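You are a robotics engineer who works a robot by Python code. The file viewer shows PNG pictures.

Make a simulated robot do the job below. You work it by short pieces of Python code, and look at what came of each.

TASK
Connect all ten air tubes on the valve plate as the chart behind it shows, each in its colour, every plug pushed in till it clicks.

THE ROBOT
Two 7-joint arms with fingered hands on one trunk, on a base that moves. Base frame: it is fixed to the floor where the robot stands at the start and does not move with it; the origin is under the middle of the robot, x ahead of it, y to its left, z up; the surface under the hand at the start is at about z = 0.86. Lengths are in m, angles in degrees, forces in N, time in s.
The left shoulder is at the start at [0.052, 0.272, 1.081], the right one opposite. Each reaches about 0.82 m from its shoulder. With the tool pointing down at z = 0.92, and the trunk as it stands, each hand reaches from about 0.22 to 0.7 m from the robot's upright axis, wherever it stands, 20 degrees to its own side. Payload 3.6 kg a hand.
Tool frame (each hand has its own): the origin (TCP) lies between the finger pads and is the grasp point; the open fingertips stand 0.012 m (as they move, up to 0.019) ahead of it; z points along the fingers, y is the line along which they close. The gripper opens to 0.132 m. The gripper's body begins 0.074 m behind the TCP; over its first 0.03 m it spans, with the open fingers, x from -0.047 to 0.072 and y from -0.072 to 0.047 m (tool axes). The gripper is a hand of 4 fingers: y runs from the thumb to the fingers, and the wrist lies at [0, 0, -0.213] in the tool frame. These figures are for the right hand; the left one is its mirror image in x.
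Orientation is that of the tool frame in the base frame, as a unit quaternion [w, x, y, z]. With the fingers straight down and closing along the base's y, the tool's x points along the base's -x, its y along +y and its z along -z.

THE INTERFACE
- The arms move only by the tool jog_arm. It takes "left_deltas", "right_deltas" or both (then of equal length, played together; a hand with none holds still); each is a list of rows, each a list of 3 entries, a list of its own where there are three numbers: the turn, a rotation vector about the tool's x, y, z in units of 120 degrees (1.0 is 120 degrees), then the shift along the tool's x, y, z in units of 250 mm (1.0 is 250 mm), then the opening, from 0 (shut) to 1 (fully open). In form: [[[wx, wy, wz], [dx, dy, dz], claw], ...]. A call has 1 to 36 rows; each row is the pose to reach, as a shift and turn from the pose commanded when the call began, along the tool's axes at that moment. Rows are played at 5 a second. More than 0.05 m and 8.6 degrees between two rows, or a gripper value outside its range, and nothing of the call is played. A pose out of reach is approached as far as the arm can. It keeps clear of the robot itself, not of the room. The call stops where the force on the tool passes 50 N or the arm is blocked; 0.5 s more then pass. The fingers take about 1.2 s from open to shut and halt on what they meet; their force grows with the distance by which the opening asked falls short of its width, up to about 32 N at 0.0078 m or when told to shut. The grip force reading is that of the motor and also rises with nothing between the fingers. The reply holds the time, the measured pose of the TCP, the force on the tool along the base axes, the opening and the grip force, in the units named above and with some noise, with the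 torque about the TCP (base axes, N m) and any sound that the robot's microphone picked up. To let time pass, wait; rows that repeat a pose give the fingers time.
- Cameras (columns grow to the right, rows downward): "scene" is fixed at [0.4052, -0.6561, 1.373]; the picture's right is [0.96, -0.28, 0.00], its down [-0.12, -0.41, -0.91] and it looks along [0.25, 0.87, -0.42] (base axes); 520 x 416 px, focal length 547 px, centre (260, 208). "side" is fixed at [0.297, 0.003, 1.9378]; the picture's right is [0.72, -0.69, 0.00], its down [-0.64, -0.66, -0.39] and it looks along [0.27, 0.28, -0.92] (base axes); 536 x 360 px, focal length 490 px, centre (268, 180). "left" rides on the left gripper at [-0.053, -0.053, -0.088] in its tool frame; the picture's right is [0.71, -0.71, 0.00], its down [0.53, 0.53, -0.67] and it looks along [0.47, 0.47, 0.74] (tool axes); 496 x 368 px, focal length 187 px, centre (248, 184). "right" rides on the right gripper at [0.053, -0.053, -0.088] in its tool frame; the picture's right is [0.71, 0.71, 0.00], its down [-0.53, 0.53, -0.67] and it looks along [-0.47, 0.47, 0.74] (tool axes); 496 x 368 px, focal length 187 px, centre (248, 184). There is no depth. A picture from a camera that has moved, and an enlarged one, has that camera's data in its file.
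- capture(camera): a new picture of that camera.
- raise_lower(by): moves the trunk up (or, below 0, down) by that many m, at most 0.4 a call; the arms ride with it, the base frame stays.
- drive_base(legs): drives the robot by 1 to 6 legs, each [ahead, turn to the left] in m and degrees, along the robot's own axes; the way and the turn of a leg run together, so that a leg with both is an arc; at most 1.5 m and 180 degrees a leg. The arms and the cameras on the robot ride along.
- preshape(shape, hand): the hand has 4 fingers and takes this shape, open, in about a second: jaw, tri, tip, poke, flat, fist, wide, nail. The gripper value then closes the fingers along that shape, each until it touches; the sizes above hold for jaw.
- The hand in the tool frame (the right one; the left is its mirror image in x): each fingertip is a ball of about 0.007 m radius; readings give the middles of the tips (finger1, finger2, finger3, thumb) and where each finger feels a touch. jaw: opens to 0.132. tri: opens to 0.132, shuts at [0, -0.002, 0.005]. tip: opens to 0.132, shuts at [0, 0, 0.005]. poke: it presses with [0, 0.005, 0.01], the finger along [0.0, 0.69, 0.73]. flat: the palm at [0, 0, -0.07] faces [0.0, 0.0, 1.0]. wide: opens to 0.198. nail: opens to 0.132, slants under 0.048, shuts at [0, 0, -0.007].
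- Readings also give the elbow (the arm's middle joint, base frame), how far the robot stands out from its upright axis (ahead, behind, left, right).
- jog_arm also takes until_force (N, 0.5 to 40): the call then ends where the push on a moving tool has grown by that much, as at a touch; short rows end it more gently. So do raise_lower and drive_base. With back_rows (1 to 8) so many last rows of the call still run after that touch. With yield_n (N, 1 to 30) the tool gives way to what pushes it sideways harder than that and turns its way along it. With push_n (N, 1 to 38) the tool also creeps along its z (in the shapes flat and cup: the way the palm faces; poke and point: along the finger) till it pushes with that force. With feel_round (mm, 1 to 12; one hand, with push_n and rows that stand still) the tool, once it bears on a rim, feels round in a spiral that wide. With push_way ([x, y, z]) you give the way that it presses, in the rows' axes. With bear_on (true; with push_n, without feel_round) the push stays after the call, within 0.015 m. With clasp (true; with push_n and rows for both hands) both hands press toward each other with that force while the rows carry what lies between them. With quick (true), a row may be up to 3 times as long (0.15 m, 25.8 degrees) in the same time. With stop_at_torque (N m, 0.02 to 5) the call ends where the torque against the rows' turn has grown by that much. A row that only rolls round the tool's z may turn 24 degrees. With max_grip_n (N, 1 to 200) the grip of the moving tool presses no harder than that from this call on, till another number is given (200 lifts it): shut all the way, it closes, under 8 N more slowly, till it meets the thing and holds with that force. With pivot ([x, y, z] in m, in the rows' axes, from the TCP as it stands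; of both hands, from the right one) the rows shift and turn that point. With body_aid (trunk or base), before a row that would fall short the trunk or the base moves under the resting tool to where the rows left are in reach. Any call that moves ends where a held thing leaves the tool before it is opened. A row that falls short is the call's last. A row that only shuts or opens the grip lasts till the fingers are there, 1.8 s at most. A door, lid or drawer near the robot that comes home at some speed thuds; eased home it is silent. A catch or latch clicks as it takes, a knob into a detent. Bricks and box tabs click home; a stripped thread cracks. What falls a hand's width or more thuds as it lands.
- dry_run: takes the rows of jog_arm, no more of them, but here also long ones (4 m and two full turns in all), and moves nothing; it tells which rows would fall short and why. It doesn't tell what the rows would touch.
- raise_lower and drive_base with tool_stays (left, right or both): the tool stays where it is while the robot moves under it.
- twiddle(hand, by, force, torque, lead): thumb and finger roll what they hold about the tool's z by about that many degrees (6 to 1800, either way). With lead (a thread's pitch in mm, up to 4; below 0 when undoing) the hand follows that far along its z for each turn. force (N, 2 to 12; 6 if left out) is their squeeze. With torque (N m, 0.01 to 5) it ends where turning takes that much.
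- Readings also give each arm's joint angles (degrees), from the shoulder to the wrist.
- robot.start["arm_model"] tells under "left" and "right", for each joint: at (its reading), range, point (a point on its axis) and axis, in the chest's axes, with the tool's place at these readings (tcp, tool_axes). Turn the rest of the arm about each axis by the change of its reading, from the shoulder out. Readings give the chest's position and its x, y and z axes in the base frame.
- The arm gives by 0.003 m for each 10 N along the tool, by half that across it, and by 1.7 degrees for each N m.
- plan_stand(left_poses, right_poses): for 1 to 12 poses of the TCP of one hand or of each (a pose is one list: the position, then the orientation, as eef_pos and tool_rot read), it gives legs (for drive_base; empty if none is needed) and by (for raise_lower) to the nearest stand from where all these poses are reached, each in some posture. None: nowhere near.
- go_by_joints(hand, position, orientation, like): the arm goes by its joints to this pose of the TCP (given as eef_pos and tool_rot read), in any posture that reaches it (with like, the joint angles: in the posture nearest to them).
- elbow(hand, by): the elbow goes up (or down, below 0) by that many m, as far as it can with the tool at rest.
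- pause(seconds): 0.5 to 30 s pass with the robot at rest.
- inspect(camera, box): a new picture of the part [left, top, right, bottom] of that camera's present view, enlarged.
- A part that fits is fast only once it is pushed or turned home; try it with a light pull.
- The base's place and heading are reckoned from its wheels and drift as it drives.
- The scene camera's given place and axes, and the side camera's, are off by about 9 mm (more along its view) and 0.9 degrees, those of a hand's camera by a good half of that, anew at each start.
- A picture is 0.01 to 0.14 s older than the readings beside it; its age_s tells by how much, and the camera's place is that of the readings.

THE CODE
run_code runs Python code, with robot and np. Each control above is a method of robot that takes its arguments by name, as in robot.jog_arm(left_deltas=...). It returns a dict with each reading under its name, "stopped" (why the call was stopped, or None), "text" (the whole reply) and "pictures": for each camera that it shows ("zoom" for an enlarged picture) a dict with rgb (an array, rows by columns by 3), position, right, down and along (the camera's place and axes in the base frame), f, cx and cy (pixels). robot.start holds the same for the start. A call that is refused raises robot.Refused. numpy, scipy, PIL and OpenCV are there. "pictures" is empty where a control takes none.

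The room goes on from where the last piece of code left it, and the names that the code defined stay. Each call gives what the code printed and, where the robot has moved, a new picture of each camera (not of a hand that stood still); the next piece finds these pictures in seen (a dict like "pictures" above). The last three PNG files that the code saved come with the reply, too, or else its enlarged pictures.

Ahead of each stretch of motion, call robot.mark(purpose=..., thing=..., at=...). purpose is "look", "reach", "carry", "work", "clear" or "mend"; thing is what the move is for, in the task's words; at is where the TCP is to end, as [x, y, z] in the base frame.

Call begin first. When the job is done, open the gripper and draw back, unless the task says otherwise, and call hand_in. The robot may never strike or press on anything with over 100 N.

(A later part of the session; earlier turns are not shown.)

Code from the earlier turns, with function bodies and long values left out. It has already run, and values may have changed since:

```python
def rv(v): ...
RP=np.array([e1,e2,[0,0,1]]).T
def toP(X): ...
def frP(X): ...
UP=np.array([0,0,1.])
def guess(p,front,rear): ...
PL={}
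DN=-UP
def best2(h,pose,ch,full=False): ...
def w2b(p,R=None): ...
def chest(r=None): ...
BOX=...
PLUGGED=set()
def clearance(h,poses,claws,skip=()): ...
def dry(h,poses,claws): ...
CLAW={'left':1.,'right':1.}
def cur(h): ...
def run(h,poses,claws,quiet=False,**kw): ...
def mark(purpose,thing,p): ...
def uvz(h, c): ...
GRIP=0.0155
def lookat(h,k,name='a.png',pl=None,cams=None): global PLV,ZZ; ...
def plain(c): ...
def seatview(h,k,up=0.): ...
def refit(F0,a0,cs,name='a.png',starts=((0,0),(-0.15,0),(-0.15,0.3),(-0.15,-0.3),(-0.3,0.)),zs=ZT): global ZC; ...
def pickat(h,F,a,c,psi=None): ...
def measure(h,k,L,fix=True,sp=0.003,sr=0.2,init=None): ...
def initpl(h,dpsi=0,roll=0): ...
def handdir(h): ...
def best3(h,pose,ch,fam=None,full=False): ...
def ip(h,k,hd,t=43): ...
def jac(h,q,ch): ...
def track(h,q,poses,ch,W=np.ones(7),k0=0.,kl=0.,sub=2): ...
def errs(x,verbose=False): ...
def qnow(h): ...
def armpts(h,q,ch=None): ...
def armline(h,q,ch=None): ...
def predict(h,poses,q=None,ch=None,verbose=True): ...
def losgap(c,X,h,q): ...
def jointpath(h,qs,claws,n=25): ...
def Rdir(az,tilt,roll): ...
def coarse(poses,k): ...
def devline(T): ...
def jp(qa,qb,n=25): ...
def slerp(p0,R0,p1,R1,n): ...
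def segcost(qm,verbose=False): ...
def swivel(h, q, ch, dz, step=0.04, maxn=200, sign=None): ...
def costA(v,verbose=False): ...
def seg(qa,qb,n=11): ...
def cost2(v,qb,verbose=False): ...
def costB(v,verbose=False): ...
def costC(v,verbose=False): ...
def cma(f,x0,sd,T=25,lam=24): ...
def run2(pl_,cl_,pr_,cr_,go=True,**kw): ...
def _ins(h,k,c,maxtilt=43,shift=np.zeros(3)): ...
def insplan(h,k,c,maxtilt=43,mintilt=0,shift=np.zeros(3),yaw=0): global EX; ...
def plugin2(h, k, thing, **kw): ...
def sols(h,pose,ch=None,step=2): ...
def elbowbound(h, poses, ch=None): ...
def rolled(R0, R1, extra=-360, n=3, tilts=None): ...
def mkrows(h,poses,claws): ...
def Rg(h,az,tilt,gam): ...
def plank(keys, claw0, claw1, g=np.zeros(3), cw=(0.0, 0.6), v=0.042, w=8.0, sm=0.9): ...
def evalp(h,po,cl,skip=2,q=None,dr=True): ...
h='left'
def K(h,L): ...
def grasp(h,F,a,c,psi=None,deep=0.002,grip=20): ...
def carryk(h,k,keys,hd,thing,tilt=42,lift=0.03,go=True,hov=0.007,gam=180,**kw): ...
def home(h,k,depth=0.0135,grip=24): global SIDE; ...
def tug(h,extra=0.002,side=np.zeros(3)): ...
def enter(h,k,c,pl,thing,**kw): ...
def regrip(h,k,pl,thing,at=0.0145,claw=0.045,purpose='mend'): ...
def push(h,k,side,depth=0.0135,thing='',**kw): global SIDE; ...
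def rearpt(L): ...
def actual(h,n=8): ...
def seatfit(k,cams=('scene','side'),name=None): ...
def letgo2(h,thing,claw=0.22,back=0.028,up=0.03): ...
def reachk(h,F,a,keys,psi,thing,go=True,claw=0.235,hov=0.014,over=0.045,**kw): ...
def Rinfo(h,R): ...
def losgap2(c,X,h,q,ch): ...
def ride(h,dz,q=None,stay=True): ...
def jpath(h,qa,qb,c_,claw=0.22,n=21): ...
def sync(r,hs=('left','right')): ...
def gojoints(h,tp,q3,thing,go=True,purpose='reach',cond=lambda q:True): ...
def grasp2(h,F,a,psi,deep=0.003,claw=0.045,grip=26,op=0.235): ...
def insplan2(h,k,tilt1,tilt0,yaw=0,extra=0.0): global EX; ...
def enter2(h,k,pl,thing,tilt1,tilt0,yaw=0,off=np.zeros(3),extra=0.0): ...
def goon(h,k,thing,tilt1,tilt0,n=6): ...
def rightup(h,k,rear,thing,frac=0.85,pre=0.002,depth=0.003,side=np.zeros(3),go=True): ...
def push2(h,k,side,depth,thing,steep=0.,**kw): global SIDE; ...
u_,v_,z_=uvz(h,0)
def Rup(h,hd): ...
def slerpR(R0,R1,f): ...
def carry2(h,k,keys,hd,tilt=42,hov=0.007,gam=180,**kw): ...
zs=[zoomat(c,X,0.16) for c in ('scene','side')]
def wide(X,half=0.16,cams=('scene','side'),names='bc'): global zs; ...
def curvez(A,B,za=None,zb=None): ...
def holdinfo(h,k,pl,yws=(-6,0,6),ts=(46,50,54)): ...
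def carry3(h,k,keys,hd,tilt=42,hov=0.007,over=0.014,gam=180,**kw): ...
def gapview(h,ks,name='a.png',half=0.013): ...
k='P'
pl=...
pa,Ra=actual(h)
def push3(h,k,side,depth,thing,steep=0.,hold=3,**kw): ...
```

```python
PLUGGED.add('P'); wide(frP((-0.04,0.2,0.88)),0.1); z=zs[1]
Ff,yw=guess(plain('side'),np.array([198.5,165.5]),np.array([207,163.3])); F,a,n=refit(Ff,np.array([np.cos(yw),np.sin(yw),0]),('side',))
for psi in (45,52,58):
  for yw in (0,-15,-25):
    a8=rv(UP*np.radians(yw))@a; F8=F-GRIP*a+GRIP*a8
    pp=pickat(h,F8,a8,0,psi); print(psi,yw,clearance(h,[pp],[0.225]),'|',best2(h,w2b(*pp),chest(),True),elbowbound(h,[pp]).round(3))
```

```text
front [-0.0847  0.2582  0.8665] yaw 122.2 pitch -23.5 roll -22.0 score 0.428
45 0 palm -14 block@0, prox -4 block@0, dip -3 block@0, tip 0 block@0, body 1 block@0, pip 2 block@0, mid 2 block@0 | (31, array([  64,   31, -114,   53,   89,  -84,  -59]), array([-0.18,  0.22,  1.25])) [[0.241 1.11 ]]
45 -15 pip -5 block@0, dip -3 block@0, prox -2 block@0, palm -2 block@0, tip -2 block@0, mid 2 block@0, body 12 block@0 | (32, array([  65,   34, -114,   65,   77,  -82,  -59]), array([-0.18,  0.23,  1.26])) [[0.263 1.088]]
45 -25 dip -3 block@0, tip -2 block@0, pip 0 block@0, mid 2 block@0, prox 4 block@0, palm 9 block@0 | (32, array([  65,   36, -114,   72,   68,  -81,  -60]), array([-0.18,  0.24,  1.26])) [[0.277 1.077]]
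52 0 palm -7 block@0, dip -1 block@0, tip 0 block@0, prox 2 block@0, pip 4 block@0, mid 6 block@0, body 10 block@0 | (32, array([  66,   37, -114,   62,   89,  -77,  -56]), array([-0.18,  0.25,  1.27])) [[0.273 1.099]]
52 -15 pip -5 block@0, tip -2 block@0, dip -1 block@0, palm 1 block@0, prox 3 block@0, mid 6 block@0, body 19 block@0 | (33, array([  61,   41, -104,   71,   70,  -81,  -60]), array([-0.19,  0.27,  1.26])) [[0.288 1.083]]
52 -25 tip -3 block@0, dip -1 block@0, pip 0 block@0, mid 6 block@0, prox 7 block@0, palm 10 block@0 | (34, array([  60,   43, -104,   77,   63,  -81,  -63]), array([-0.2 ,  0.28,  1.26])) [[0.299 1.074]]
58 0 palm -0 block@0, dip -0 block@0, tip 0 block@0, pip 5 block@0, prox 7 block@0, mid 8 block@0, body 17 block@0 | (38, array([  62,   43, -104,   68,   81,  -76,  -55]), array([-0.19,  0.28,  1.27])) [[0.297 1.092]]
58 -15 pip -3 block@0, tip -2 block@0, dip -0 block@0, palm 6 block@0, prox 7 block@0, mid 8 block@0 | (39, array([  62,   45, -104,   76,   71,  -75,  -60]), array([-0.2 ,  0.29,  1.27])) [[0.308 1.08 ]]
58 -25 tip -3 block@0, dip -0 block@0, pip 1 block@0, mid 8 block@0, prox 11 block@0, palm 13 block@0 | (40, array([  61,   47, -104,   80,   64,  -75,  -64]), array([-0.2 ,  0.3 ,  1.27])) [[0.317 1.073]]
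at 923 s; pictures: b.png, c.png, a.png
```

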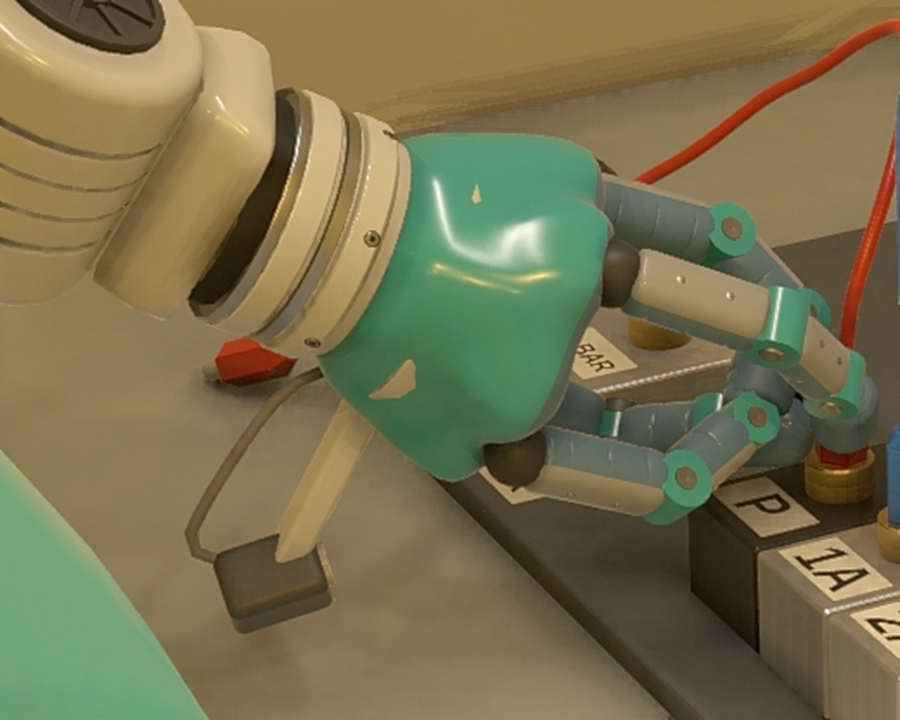

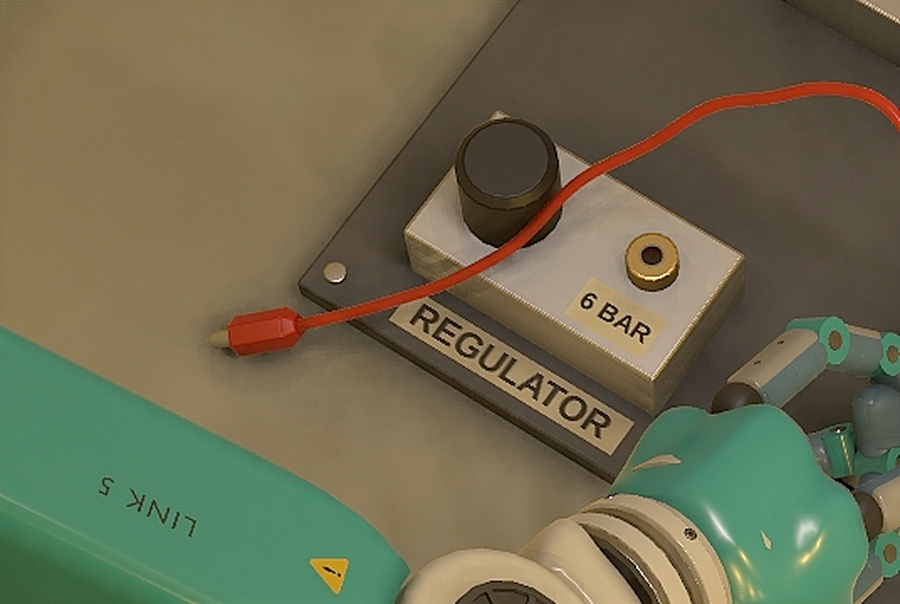

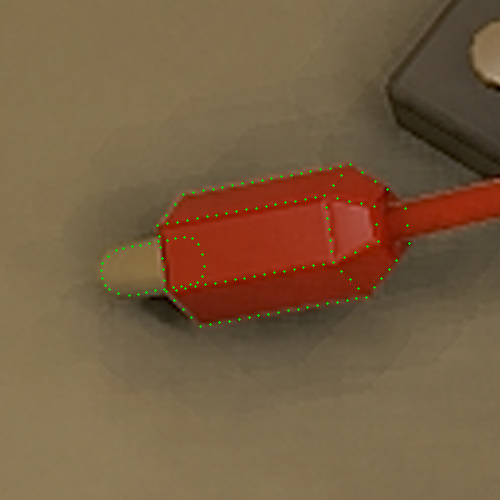

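```python
BOX[2]=(-0.020,0.008,0.184,0.212,0.931)
for psi in (58,62,66):
  for yw in (8,0,-6):
    a8=rv(UP*np.radians(yw))@a; F8=F-GRIP*a+GRIP*a8
    pp=pickat(h,F8,a8,0,psi); print(psi,yw,toP(pp[0]).round(4),clearance(h,[pp],[0.21]),'| shut',clearance(h,[pp],[0.08]))
p,R=cur(h); pp=pickat(h,F,a,0,61); hd_=handdir(h)
po0=[(p+0.001*UP,R),(p+0.002*UP,R)]; cl0=[0.1,0.14]
KR=[(-0.045,0.047,0.962,-12,36,180),(-0.075,0.085,0.98,-30,4,178),(-0.082,0.175,0.965,122,17,-8)]
po1,cl1=plank([(p+0.002*UP,R),(p+0.018*UP+0.008*hd_,Rg(h,-12,52,179))]+K(h,KR)+[(pp[0]+0.05*UP,pp[1]),(pp[0]+0.02*UP,pp[1])],0.15,0.215,cw=(0,0.15),w=8.4)
po=po0+po1; cl=cl0+cl1; Q,ok=evalp(h,po,cl,3); print(elbowbound(h,po)[:,0].round(3))
```

```text
58 8 [-0.084   0.2543  0.8847] dip 1 block@0, palm 1 block@0, tip 3 block@0, mid 9 block@0, prox 11 block@0, pip 12 block@0, body 16 block@0 | shut palm 1 block@0, dip 5 block@0, tip 9 table@0, prox 11 block@0, mid 11 block@0, pip 12 block@0, body 16 block@0
58 0 [-0.0828  0.2552  0.8847] dip 1 block@0, palm 1 block@0, tip 1 block@0, pip 6 block@0, prox 7 block@0, mid 9 block@0, body 19 block@0 | shut palm 1 block@0, dip 5 block@0, pip 6 block@0, prox 8 block@0, tip 9 table@0, mid 11 block@0, body 19 block@0
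58 -6 [-0.0819  0.2558  0.8847] tip -0 block@0, dip 1 block@0, pip 1 block@0, palm 3 block@0, prox 6 block@0, mid 9 block@0 | shut pip 2 block@0, palm 3 block@0, dip 5 block@0, prox 7 block@0, tip 9 block@0, mid 11 block@0
62 8 [-0.0846  0.255   0.884 ] dip 1 block@0, tip 3 block@0, palm 7 block@0, mid 10 block@0, pip 13 block@0, prox 14 block@0 | shut dip 6 block@0, palm 7 block@0, tip 8 table@0, mid 12 block@0, pip 14 block@0, prox 15 block@0
62 0 [-0.0833  0.2559  0.884 ] tip 1 block@0, dip 1 block@0, palm 6 block@0, pip 7 block@0, mid 10 block@0, prox 11 block@0 | shut palm 6 block@0, dip 6 block@0, pip 8 block@0, tip 8 table@0, prox 12 block@0, mid 12 block@0
62 -6 [-0.0822  0.2565  0.884 ] tip -0 block@0, dip 1 block@0, pip 3 block@0, palm 7 block@0, prox 10 block@0, mid 10 block@0 | shut pip 4 block@0, dip 6 block@0, palm 7 block@0, tip 8 table@0, prox 10 block@0, mid 12 block@0
66 8 [-0.0851  0.2556  0.8831] dip 2 block@0, tip 3 block@0, mid 12 block@0, palm 13 block@0, pip 15 block@0, prox 18 block@0 | shut dip 6 block@0, tip 8 table@0, palm 13 block@0, mid 14 block@0, pip 15 block@0, prox 18 block@0
66 0 [-0.0837  0.2566  0.8831] tip 1 block@0, dip 2 block@0, pip 9 block@0, palm 11 block@0, mid 12 block@0, prox 15 block@0 | shut dip 6 block@0, tip 8 table@0, pip 10 block@0, palm 11 block@0, mid 14 block@0, prox 15 block@0
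66 -6 [-0.0826  0.2572  0.8831] tip -0 block@0, dip 2 block@0, pip 5 block@0, palm 12 block@0, mid 12 block@0, prox 13 block@0 | shut pip 6 block@0, dip 6 block@0, tip 8 table@0, palm 12 block@0, mid 14 block@0, prox 14 block@0
19 rows, step [0.031 7.751] tip 6 P@0, prox 13 block@15, pip 14 block@15, mid 17 block@15 | 1A loop 13 dip@2
   model: end q [66, 47, -108, 75, 84, -72, -53] elbow [-0.19  0.29  1.3 ] maxY 0.334 minZ 1.178 margin 31 minq2 43 err 0.0 other arm 0.45 forearm-loop 0.115 1A
   elbow bound Y 0.342@7 | every row is in reach
[0.313 0.314 0.319 0.327 0.333 0.338 0.341 0.342 0.341 0.338 0.336 0.335
 0.334 0.332 0.332 0.331 0.329 0.323 0.317]
at 923 s; pictures: scene, side
```

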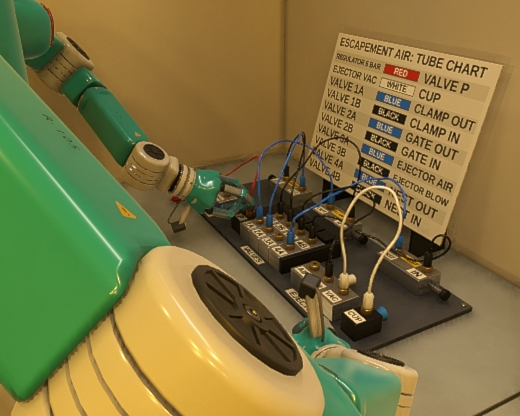

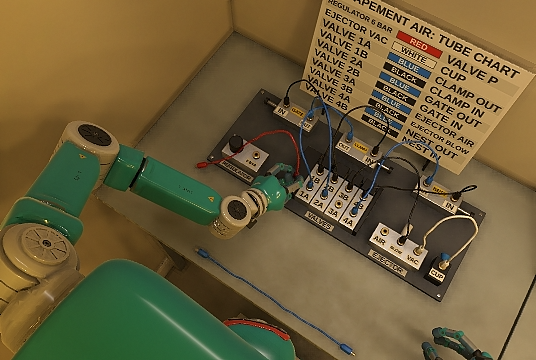

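```python
a8=rv(UP*np.radians(3))@a; F8=F-GRIP*a+GRIP*a8; pp=pickat(h,F8,a8,0,62)
KR=[(-0.042,0.04,0.96,-10,35,180),(-0.072,0.075,0.978,-20,2,188),(-0.083,0.172,0.968,122,18,-10)]
po1,cl1=plank([(p+0.002*UP,R),(p+0.018*UP+0.008*hd_,Rg(h,-11,52,179))]+K(h,KR)+[(pp[0]+0.055*UP,pp[1]),(pp[0]+0.02*UP,pp[1])],0.15,0.215,cw=(0,0.15),w=8.4)
po=po0+po1; cl=cl0+cl1; Q,ok=evalp(h,po,cl,3)
if ok and elbowbound(h,po)[:,0].max()<0.34:
    mark('clear','red tube at VALVE P',po[6][0]); mark('reach','free plug of the red tube',pp[0]); r=run(h,po,cl); seatfit('P',name='b.png'); F2,a2,n2=refit(F,a,('scene',h),starts=((-0.4,0),(-0.4,0.4),(-0.4,-0.4),(-0.25,-0.3)))
```

```text
19 rows, step [0.033 7.857] tip 5 P@0, prox 15 block@15, pip 17 block@15, mid 19 block@15, dip 19 block@0 | 1A loop 13 dip@2
   model: end q [64, 48, -104, 75, 84, -74, -52] elbow [-0.19  0.3   1.29] maxY 0.325 minZ 1.178 margin 33 minq2 43 err 0.0 other arm 0.44 forearm-loop 0.118 1A
   elbow bound Y 0.331@16 | every row is in reach
t 927.2 stop None | F [ 0.1 -0.   0.9] w 0.0279 grip 0.0 | q [63.0, 48.7, -102.1, 75.2, 82.0, -74.8, -52.2] elbow [-0.2   0.31  1.29]
   > left joints allow a turn about the tool's z of: [120.0, -220.0]
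   cmd-aim mm [ 0.2  0.1 -0.1] read-cmd [ 0.7  0.6 -1. ]
P height mm 0.61 lean deg [0.3 0.5] off [-0.01 -0.05] score 0.43
front [-0.0848  0.2568  0.8665] yaw 122.8 pitch -23.7 roll -29.2 score 0.372
at 927 s; pictures: scene, left, side, b.png, a.png
```

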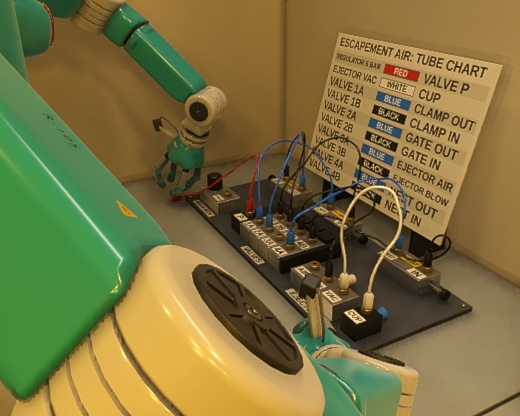

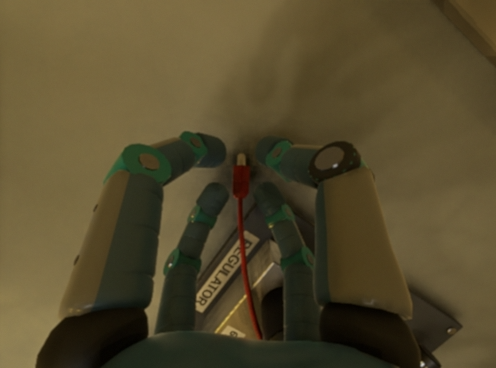

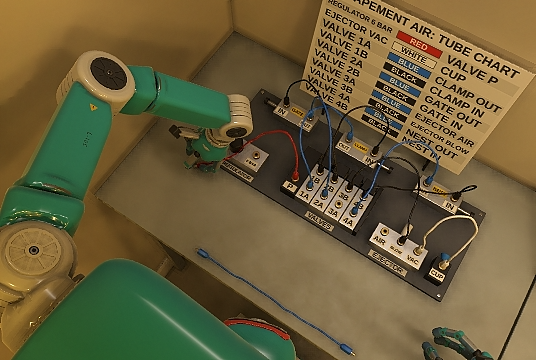

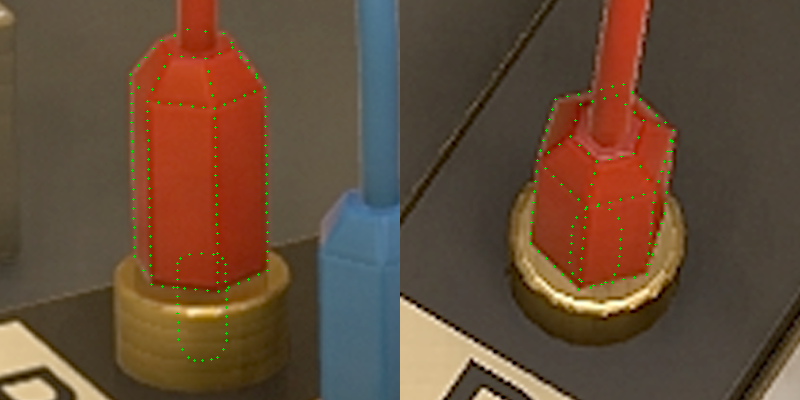

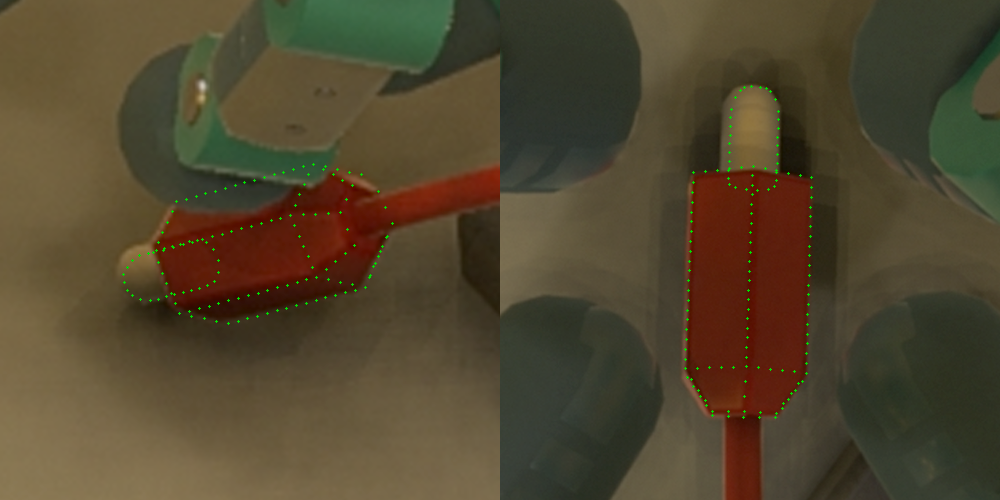

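```python
F,a=F2,a2; a8=rv(UP*np.radians(2.5))@a; F8=F-GRIP*a+GRIP*a8; pq,Rq=pickat(h,F8,a8,0,62)
po=[(pq+z*UP,Rq) for z in (0.014,0.007,0.002,0.0,-0.001,-0.0025,-0.004,-0.005,-0.005)]; cl=[0.215,0.215,0.215,0.21,0.18,0.14,0.095,0.055,0.055]
print(clearance(h,po,cl),dry(h,po,cl)); r=run(h,po,cl,max_grip_n=24); print(r['left_fingertips'])
a_=np.array([-0.2,-0.2,0.96]); a_/=np.linalg.norm(a_); n_=np.array([-1,-1,0.]); n_=n_-a_*(n_@a_); HOLD=(np.array([-0.004,-0.004,0.02]),a_,n_/np.linalg.norm(n_)); k='REG'; lookat(h,k)
```

```text
tip 1 block@3, dip 1 block@5, palm 2 block@7, mid 8 block@7, prox 8 block@7, pip 8 block@2, body 19 block@7 every row is in reach
t 934.6 stop None | F [0.2 0.4 1.9] w 0.023 grip 24.2 | q [61.6, 45.6, -103.3, 70.2, 82.7, -72.6, -53.1] elbow [-0.2   0.29  1.28]
   > left_touch: [-, [0.0033, 0.0126, 0.0035], [0.0113, 0.003, 0.0051], -]
   > left joints allow a turn about the tool's z of: [110.0, -230.0]
   cmd-aim mm [-0.2  0.2  0.2] read-cmd [0.3 0.9 0.7]
[[-0.0019, 0.0005, -0.0038], [0.0002, 0.0137, 0.0026], [0.0131, 0.0004, 0.003], [0.0004, -0.0071, -0.0011]]
at 936 s; pictures: scene, left, side, a.png
```

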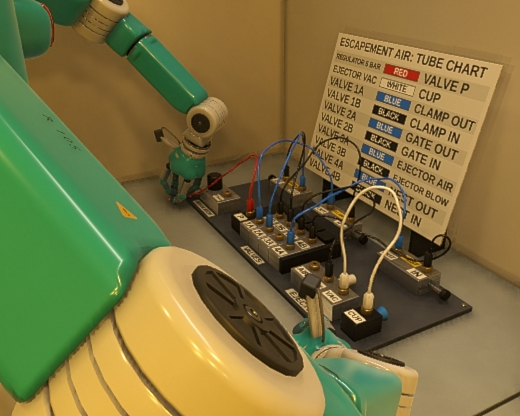

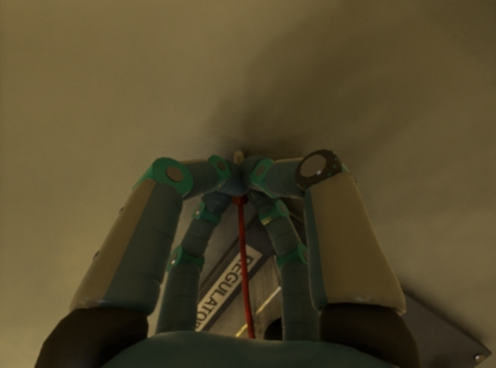

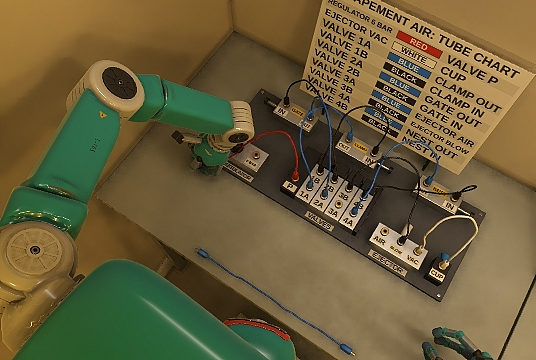

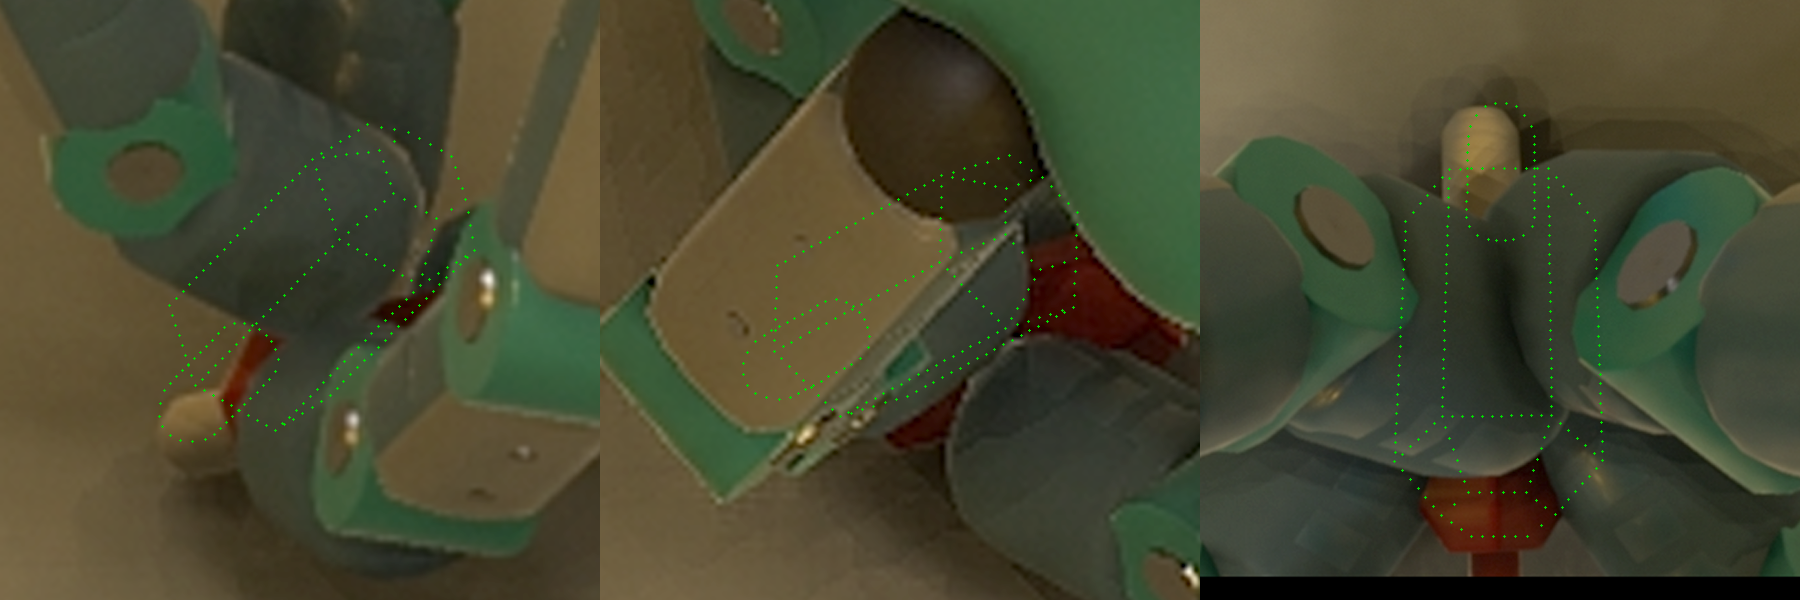

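```python
ps=np.radians(40); a_=np.sin(ps)*u_+np.cos(ps)*z_; HOLD=(0.0055*u_+0.0215*z_-0.001*v_,a_,np.cos(ps)*u_-np.sin(ps)*z_); lookat(h,k,name='b.png')
KC=[(-0.089,0.262,0.895,125,28,0),(-0.078,0.215,0.955,105,28,-40),(-0.045,0.168,0.972,70,29,-100),(-0.014,0.146,0.955,40,35,-155)]
po,cl=carry3(h,k,KC,206,tilt=40,w=8.3,v=0.036,over=0.016); Q,ok=evalp(h,po,cl); print(np.degrees(Q[::3]).round().astype(int)); print(elbowbound(h,po)[:,0].round(3))
```

```text
17 rows, step [0.026 8.019] tip 18 REG@14, pip 18 block@0 | loops clear
   model: end q [56, 48, -94, 101, 21, -74, 75] elbow [-0.21  0.31  1.26] maxY 0.313 minZ 1.260 margin 32 minq2 47 err 0.0 other arm 0.49 forearm-loop 0.111 1A
   elbow bound Y 0.325@15 | every row is in reach
[[  63   47 -103   73   83  -74  -52]
 [  70   50 -102   87   78  -79  -26]
 [  72   50 -100   96   69  -81    2]
 [  71   49  -97  101   57  -82   29]
 [  65   49  -95  104   40  -81   54]
 [  57   49  -94  103   22  -76   74]]
[0.313 0.319 0.322 0.321 0.32  0.318 0.317 0.314 0.311 0.311 0.313 0.314
 0.316 0.319 0.323 0.325 0.322]
at 939 s; pictures: scene, side, b.png
```

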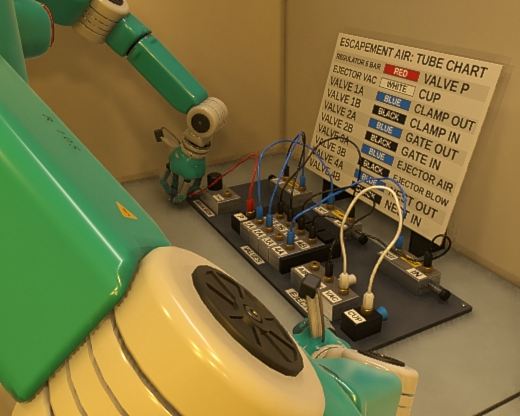

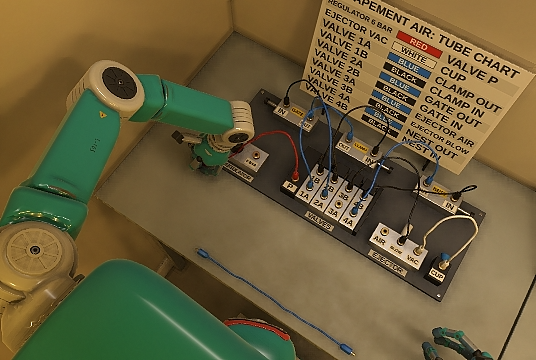

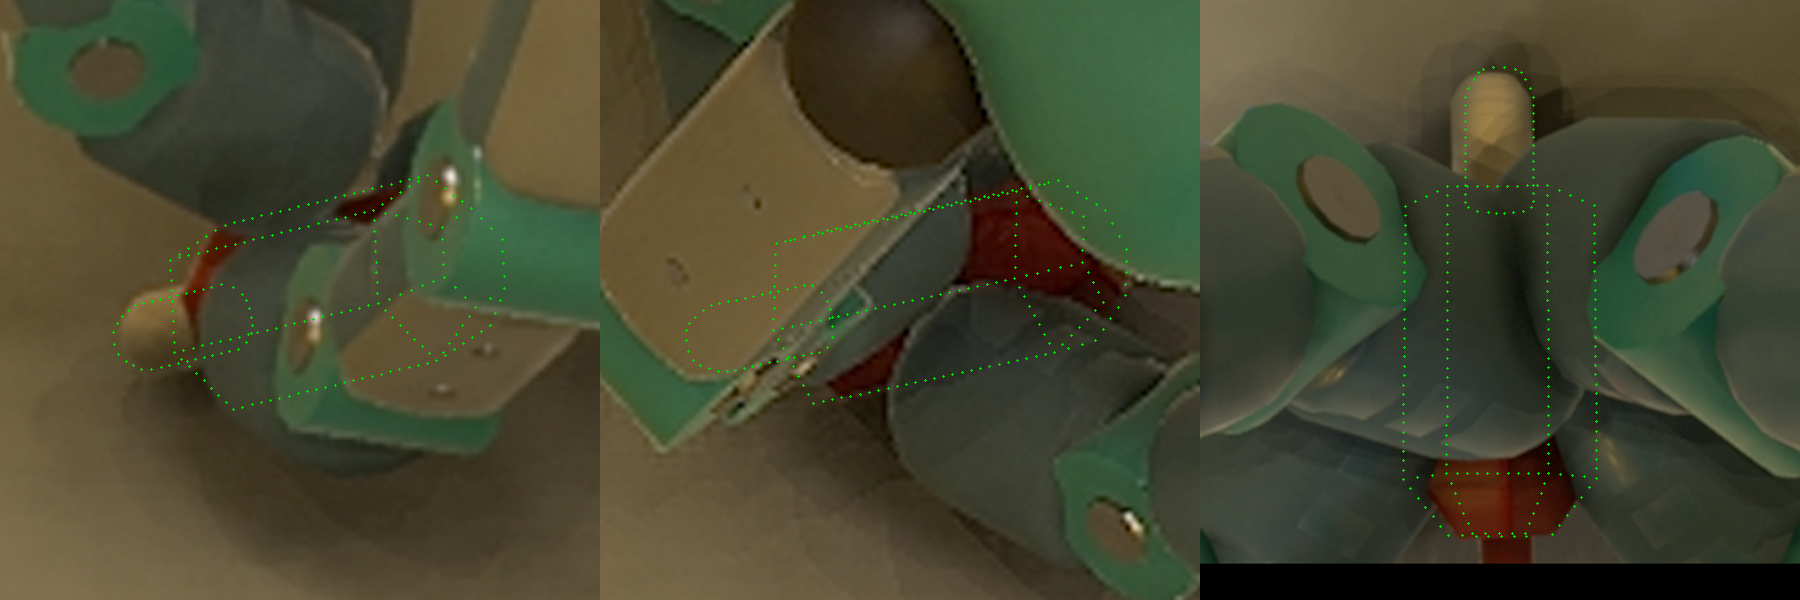

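```python
mark('carry','red tube VALVE P - REGULATOR 6 BAR',po[-1][0]); r=run(h,po,cl); print('   tips',r[h+'_fingertips']); pa,Ra=actual(h); print('actual-cmd',((pa-cur(h)[0])@RP*1000).round(1)); lookat(h,k)
```

```text
t 943.3 stop None | F [ 0.2 -0.5 -0.2] w 0.0229 grip 23.9 | q [57.8, 48.4, -96.5, 101.8, 21.3, -74.1, 76.5] elbow [-0.21  0.31  1.26]
   > left_touch: [-, [0.0022, 0.0119, 0.0037], [0.0111, 0.0035, 0.0051], -]
   > left joints allow a turn about the tool's z of: [290.0, -190.0]
   cmd-aim mm [ 0.1 -0.1 -0.1] read-cmd [ 0.   0.7 -0.7]
   tips [[-0.0019, 0.0005, -0.0038], [0.0002, 0.0137, 0.0026], [0.0131, 0.0004, 0.003], [0.0004, -0.0071, -0.0011]]
actual-cmd [-0.8  0.9 -3. ]
at 946 s; pictures: scene, left, side, a.png
```

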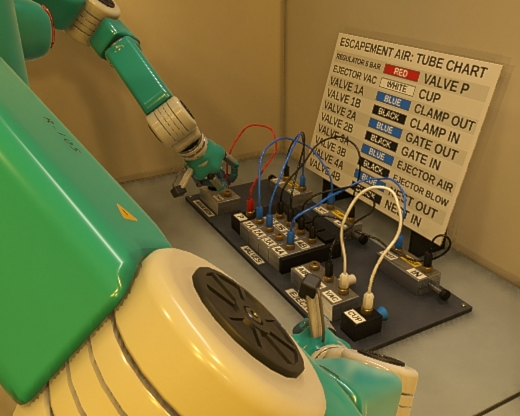

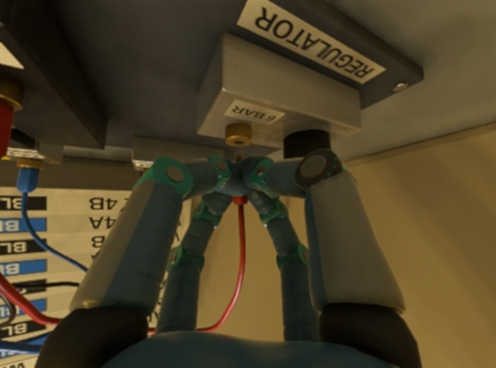

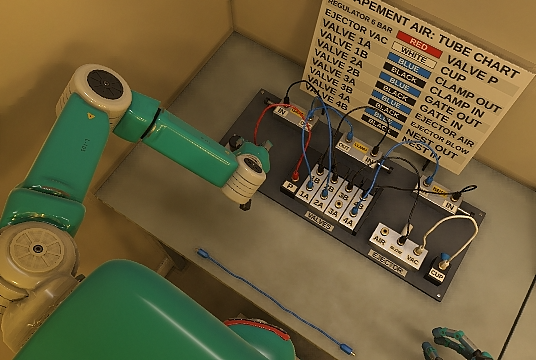

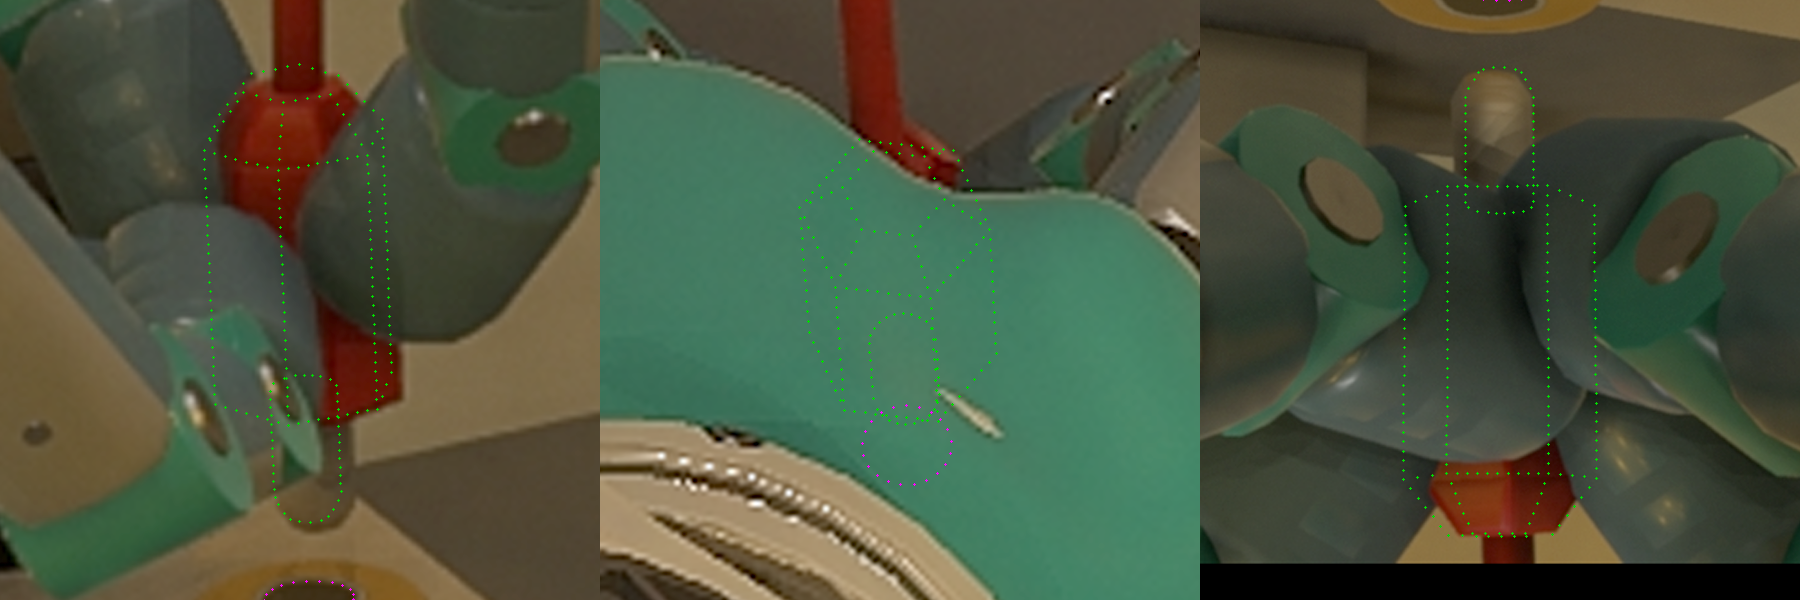

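```python
pl=measure(h,k,[('pinsil',(318,532)),('pinsil',(355,480)),('pinsil',(279,505)),('front',(402,398)),('sil',(220,150)),('rearc',(298,82)),('sil',(915,125)),('sil',(960,165)),('pinsil',(1452,120)),('pinsil',(1532,120)),('pinsil',(1492,70)),('sil',(1428,492)),('sil',(1574,497)),('sil',(1505,536))],init=initpl(h,0,25))
holdinfo(h,k,pl,(0,),(36,40))
```

```text
ports ['REG'] shift [-0.6  0.6 -0.9] [-0.1  0.9  0.7] res px 0.1
res [ 0.1  0.4  0.4  0.1  0.3 -0.7 -0.  -0.1 -0.2 -0.2  0.5  0.5  0.1 -0.2
  0.   0.3] tip sd mm [0.3 0.5 0.2]
tip - port mm [1.2 0.6 5.6] axis [-0.009 -0.033 -0.999]
psi 41.3 side -1.5
0.0253 [0.0079 0.0082 0.0043] [0.0066 0.007  0.0028] [ 28.  41. 182.]
0 36 [ 28.  36. 182.] tip 5 REG@0, dip 12 block@0 | loops clear
0 40 [ 28.  40. 182.] tip 4 REG@0, dip 10 block@0, mid 19 block@0 | loops clear
at 948 s; pictures: a.png
```

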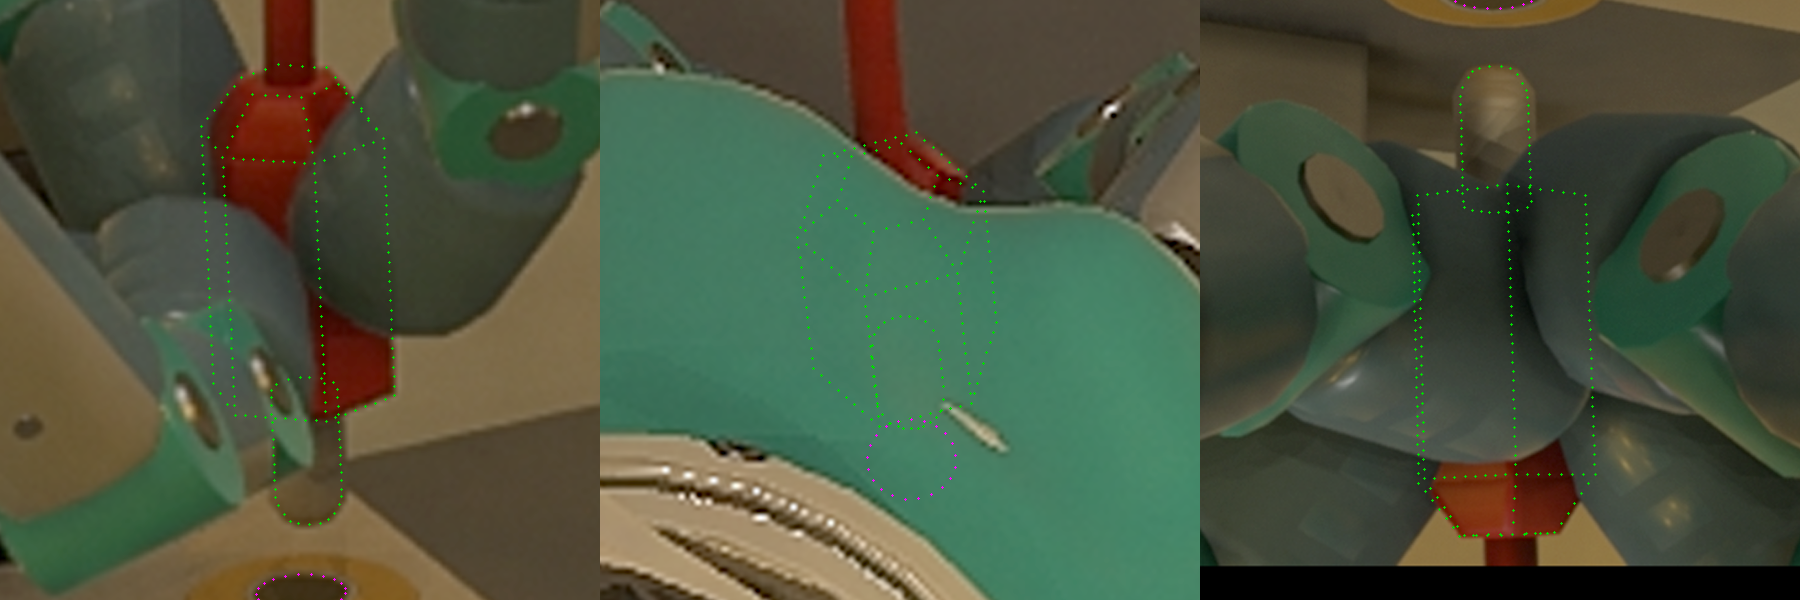

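```python
r=enter2(h,k,pl,'red tube plug into REGULATOR 6 BAR',42,42,yaw=0); pa,Ra=actual(h); print('actual-cmd',((pa-cur(h)[0])@RP*1000).round(1))
```

```text
lever 0.0253 hand tilt 41.3 left to the hole 0.0
10 seated: tip 4 REG@10, dip 9 block@10, mid 19 block@10 | loops clear | every row is in reach
t 952.8 stop None | F [-1.2  2.2  3.2] w 0.023 grip 23.8 | q [56.9, 46.2, -97.1, 99.7, 19.4, -75.6, 77.0] elbow [-0.21  0.3   1.26]
   > left_touch: [-, [0.0028, 0.0115, 0.0041], [0.0108, 0.0031, 0.0048], -]
   > left joints allow a turn about the tool's z of: [290.0, -180.0]
   cmd-aim mm [0.1 0.  0.1] read-cmd [-0.4  0.2  1.9]
F toward hand 0.0, sideways -2.5
actual-cmd [ 1.  -1.1  0.9]
at 956 s; pictures: scene, left, side, a.png
```

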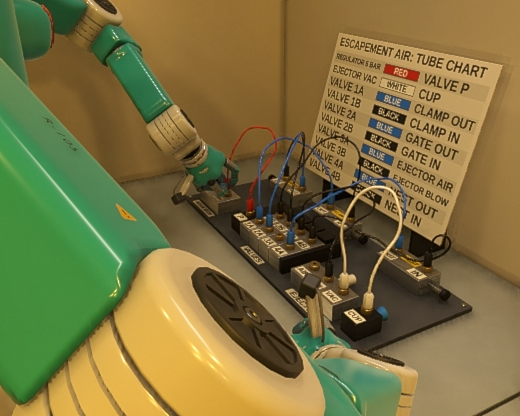

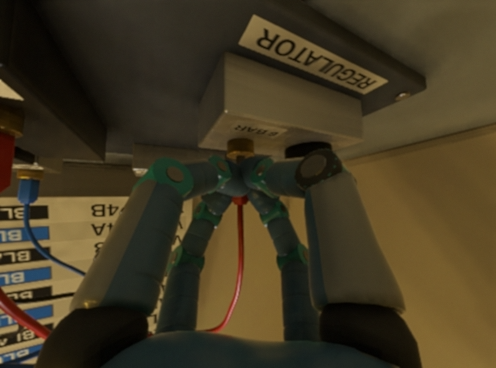

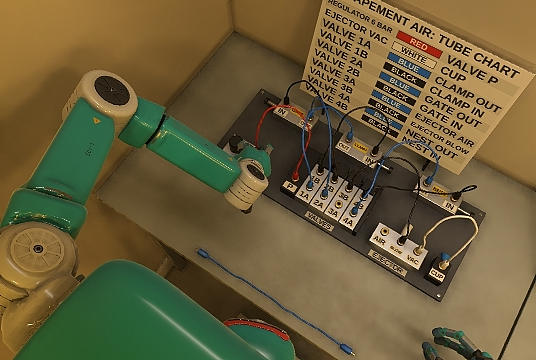

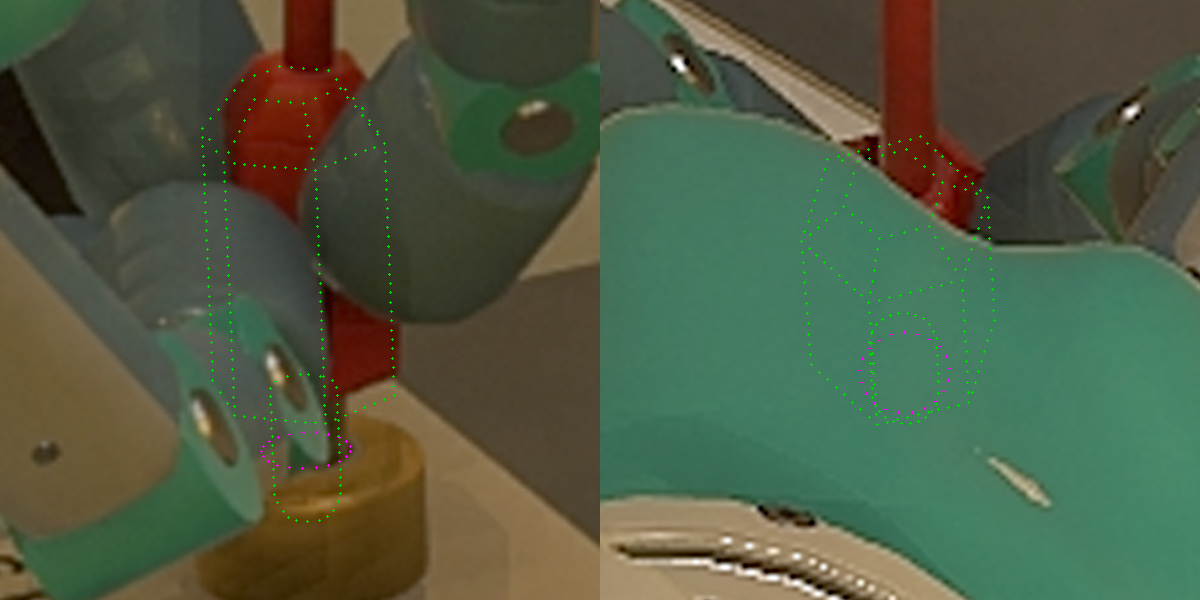

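```python
fd=np.array([-1.2,2.2,0])/2.5; CLAW[h]=0; r=push3(h,k,0.0016*handdir(h)+0.0012*fd,0.013,'red tube plug into REGULATOR 6 BAR',0,max_grip_n=200); seatview(h,k)
```

```text
t 958.4 stop None | F [ 0.7  1.5 11.7] w 0.0229 grip 32.2 | q [55.9, 45.4, -97.1, 98.2, 17.9, -75.1, 77.5] elbow [-0.21  0.3   1.25]
   > left_mean force: [0.05, 1.71, 11.65]
   > left_touch: [-, [0.0031, 0.0116, 0.0066], [0.0106, 0.0036, 0.0045], -]
   > right_mean force: [-0.1, 0.34, 0.31]
   > left joints allow a turn about the tool's z of: [290.0, -180.0]
   > heard: snap
   cmd-aim mm [-0.1  0.  -0.1] read-cmd [ 2.7 -0.5  6.9]
   tips [[-0.0019, 0.0002, -0.0041], [0.0002, 0.0137, 0.0026], [0.0131, 0.0004, 0.003], [0.0004, -0.0071, -0.0011]] F toward hand -1.3
at 960 s; pictures: scene, left, side, a.png
```

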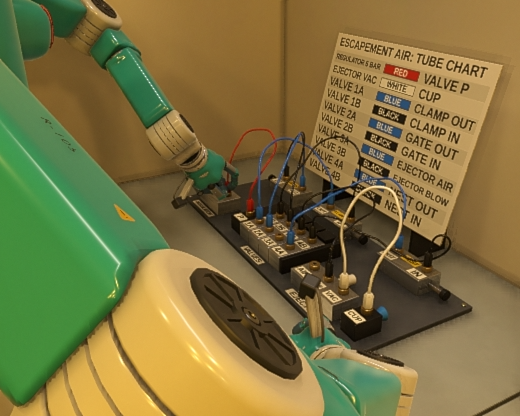

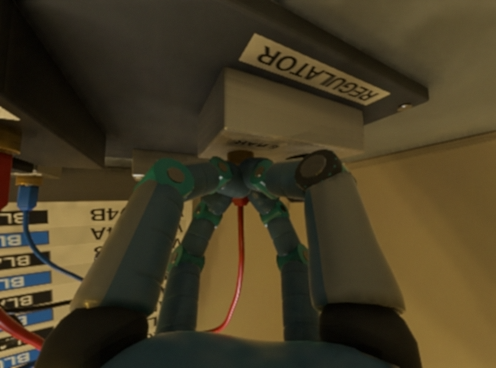

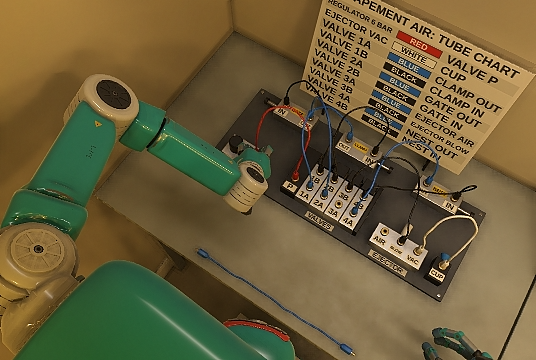

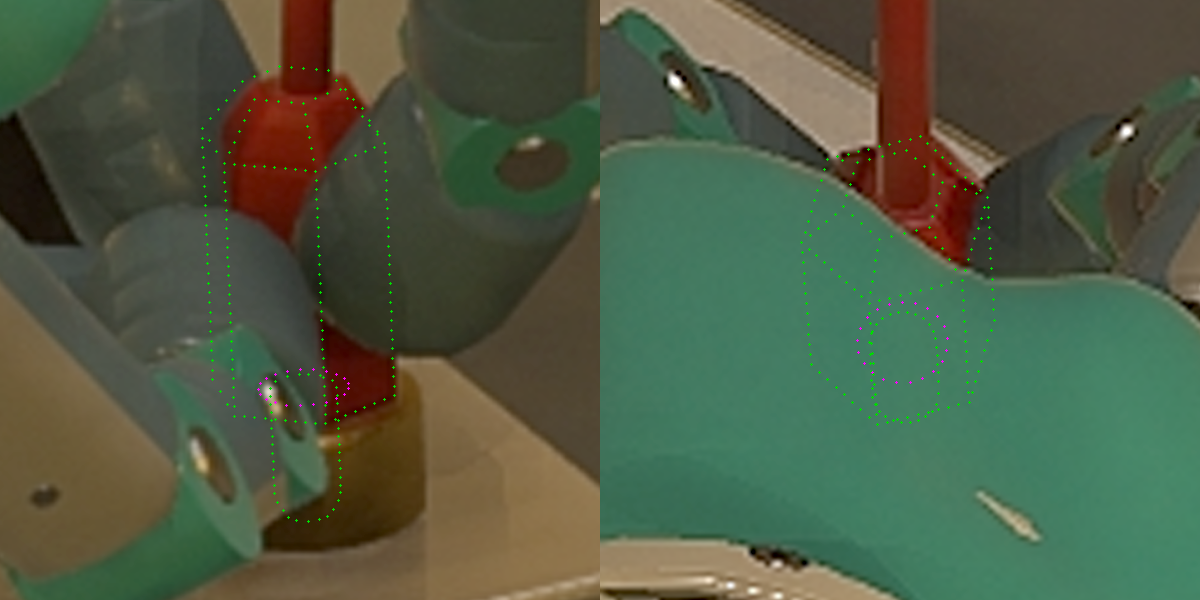

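```python
PLUGGED.add('REG'); p,R=cur(h); hd_=handdir(h); p1=p+0.0035*UP-0.0008*hd_
po0=[(p+0.002*UP,R),(p1,R),(p1,R)]; cl0=[0,0.1,0.19]
po1,cl1=plank([(p1,R),(p1+0.018*UP+0.012*hd_,R),(frP((-0.05,0.10,0.975)),Rg(h,38,36,190))],0.21,0.225,v=0.03)
po=po0+po1; cl=cl0+cl1; Q,ok=evalp(h,po,cl,4)
if ok and elbowbound(h,po)[:,0].max()<0.34:
    mark('clear','red tube at REGULATOR 6 BAR',po[-1][0]); r=run(h,po,cl); seatfit('REG',name='b.png')
    F,a=PL['F1r']; F,a,n=refit(F,a,('side',)); PL['F1r']=(F,a)
```

```text
8 rows, step [0.024 3.031] tip 12 REG@0 | loops clear
   model: end q [59, 44, -89, 109, 32, -91, 74] elbow [-0.19  0.28  1.26] maxY 0.300 minZ 1.247 margin 24 minq2 44 err 0.0 other arm 0.46 forearm-loop 0.141 1A
   elbow bound Y 0.314@3 | every row is in reach
t 964.0 stop None | F [-0.6 -0.5  0.2] w 0.0299 grip 0.0 | q [61.5, 43.8, -92.2, 109.2, 33.7, -90.2, 76.0] elbow [-0.2   0.29  1.27]
   > left joints allow a turn about the tool's z of: [280.0, -180.0]
   cmd-aim mm [ 0.1  0.1 -0.3] read-cmd [ 0.7 -1.2  0.6]
REG height mm -0.68 lean deg [-0.9 -1.9] off [0.17 0.46] score 0.44
front [-0.252  -0.2564  0.867 ] yaw -91.4 pitch -7.7 roll 19.8 score 0.369
at 964 s; pictures: scene, left, side, b.png, a.png
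```

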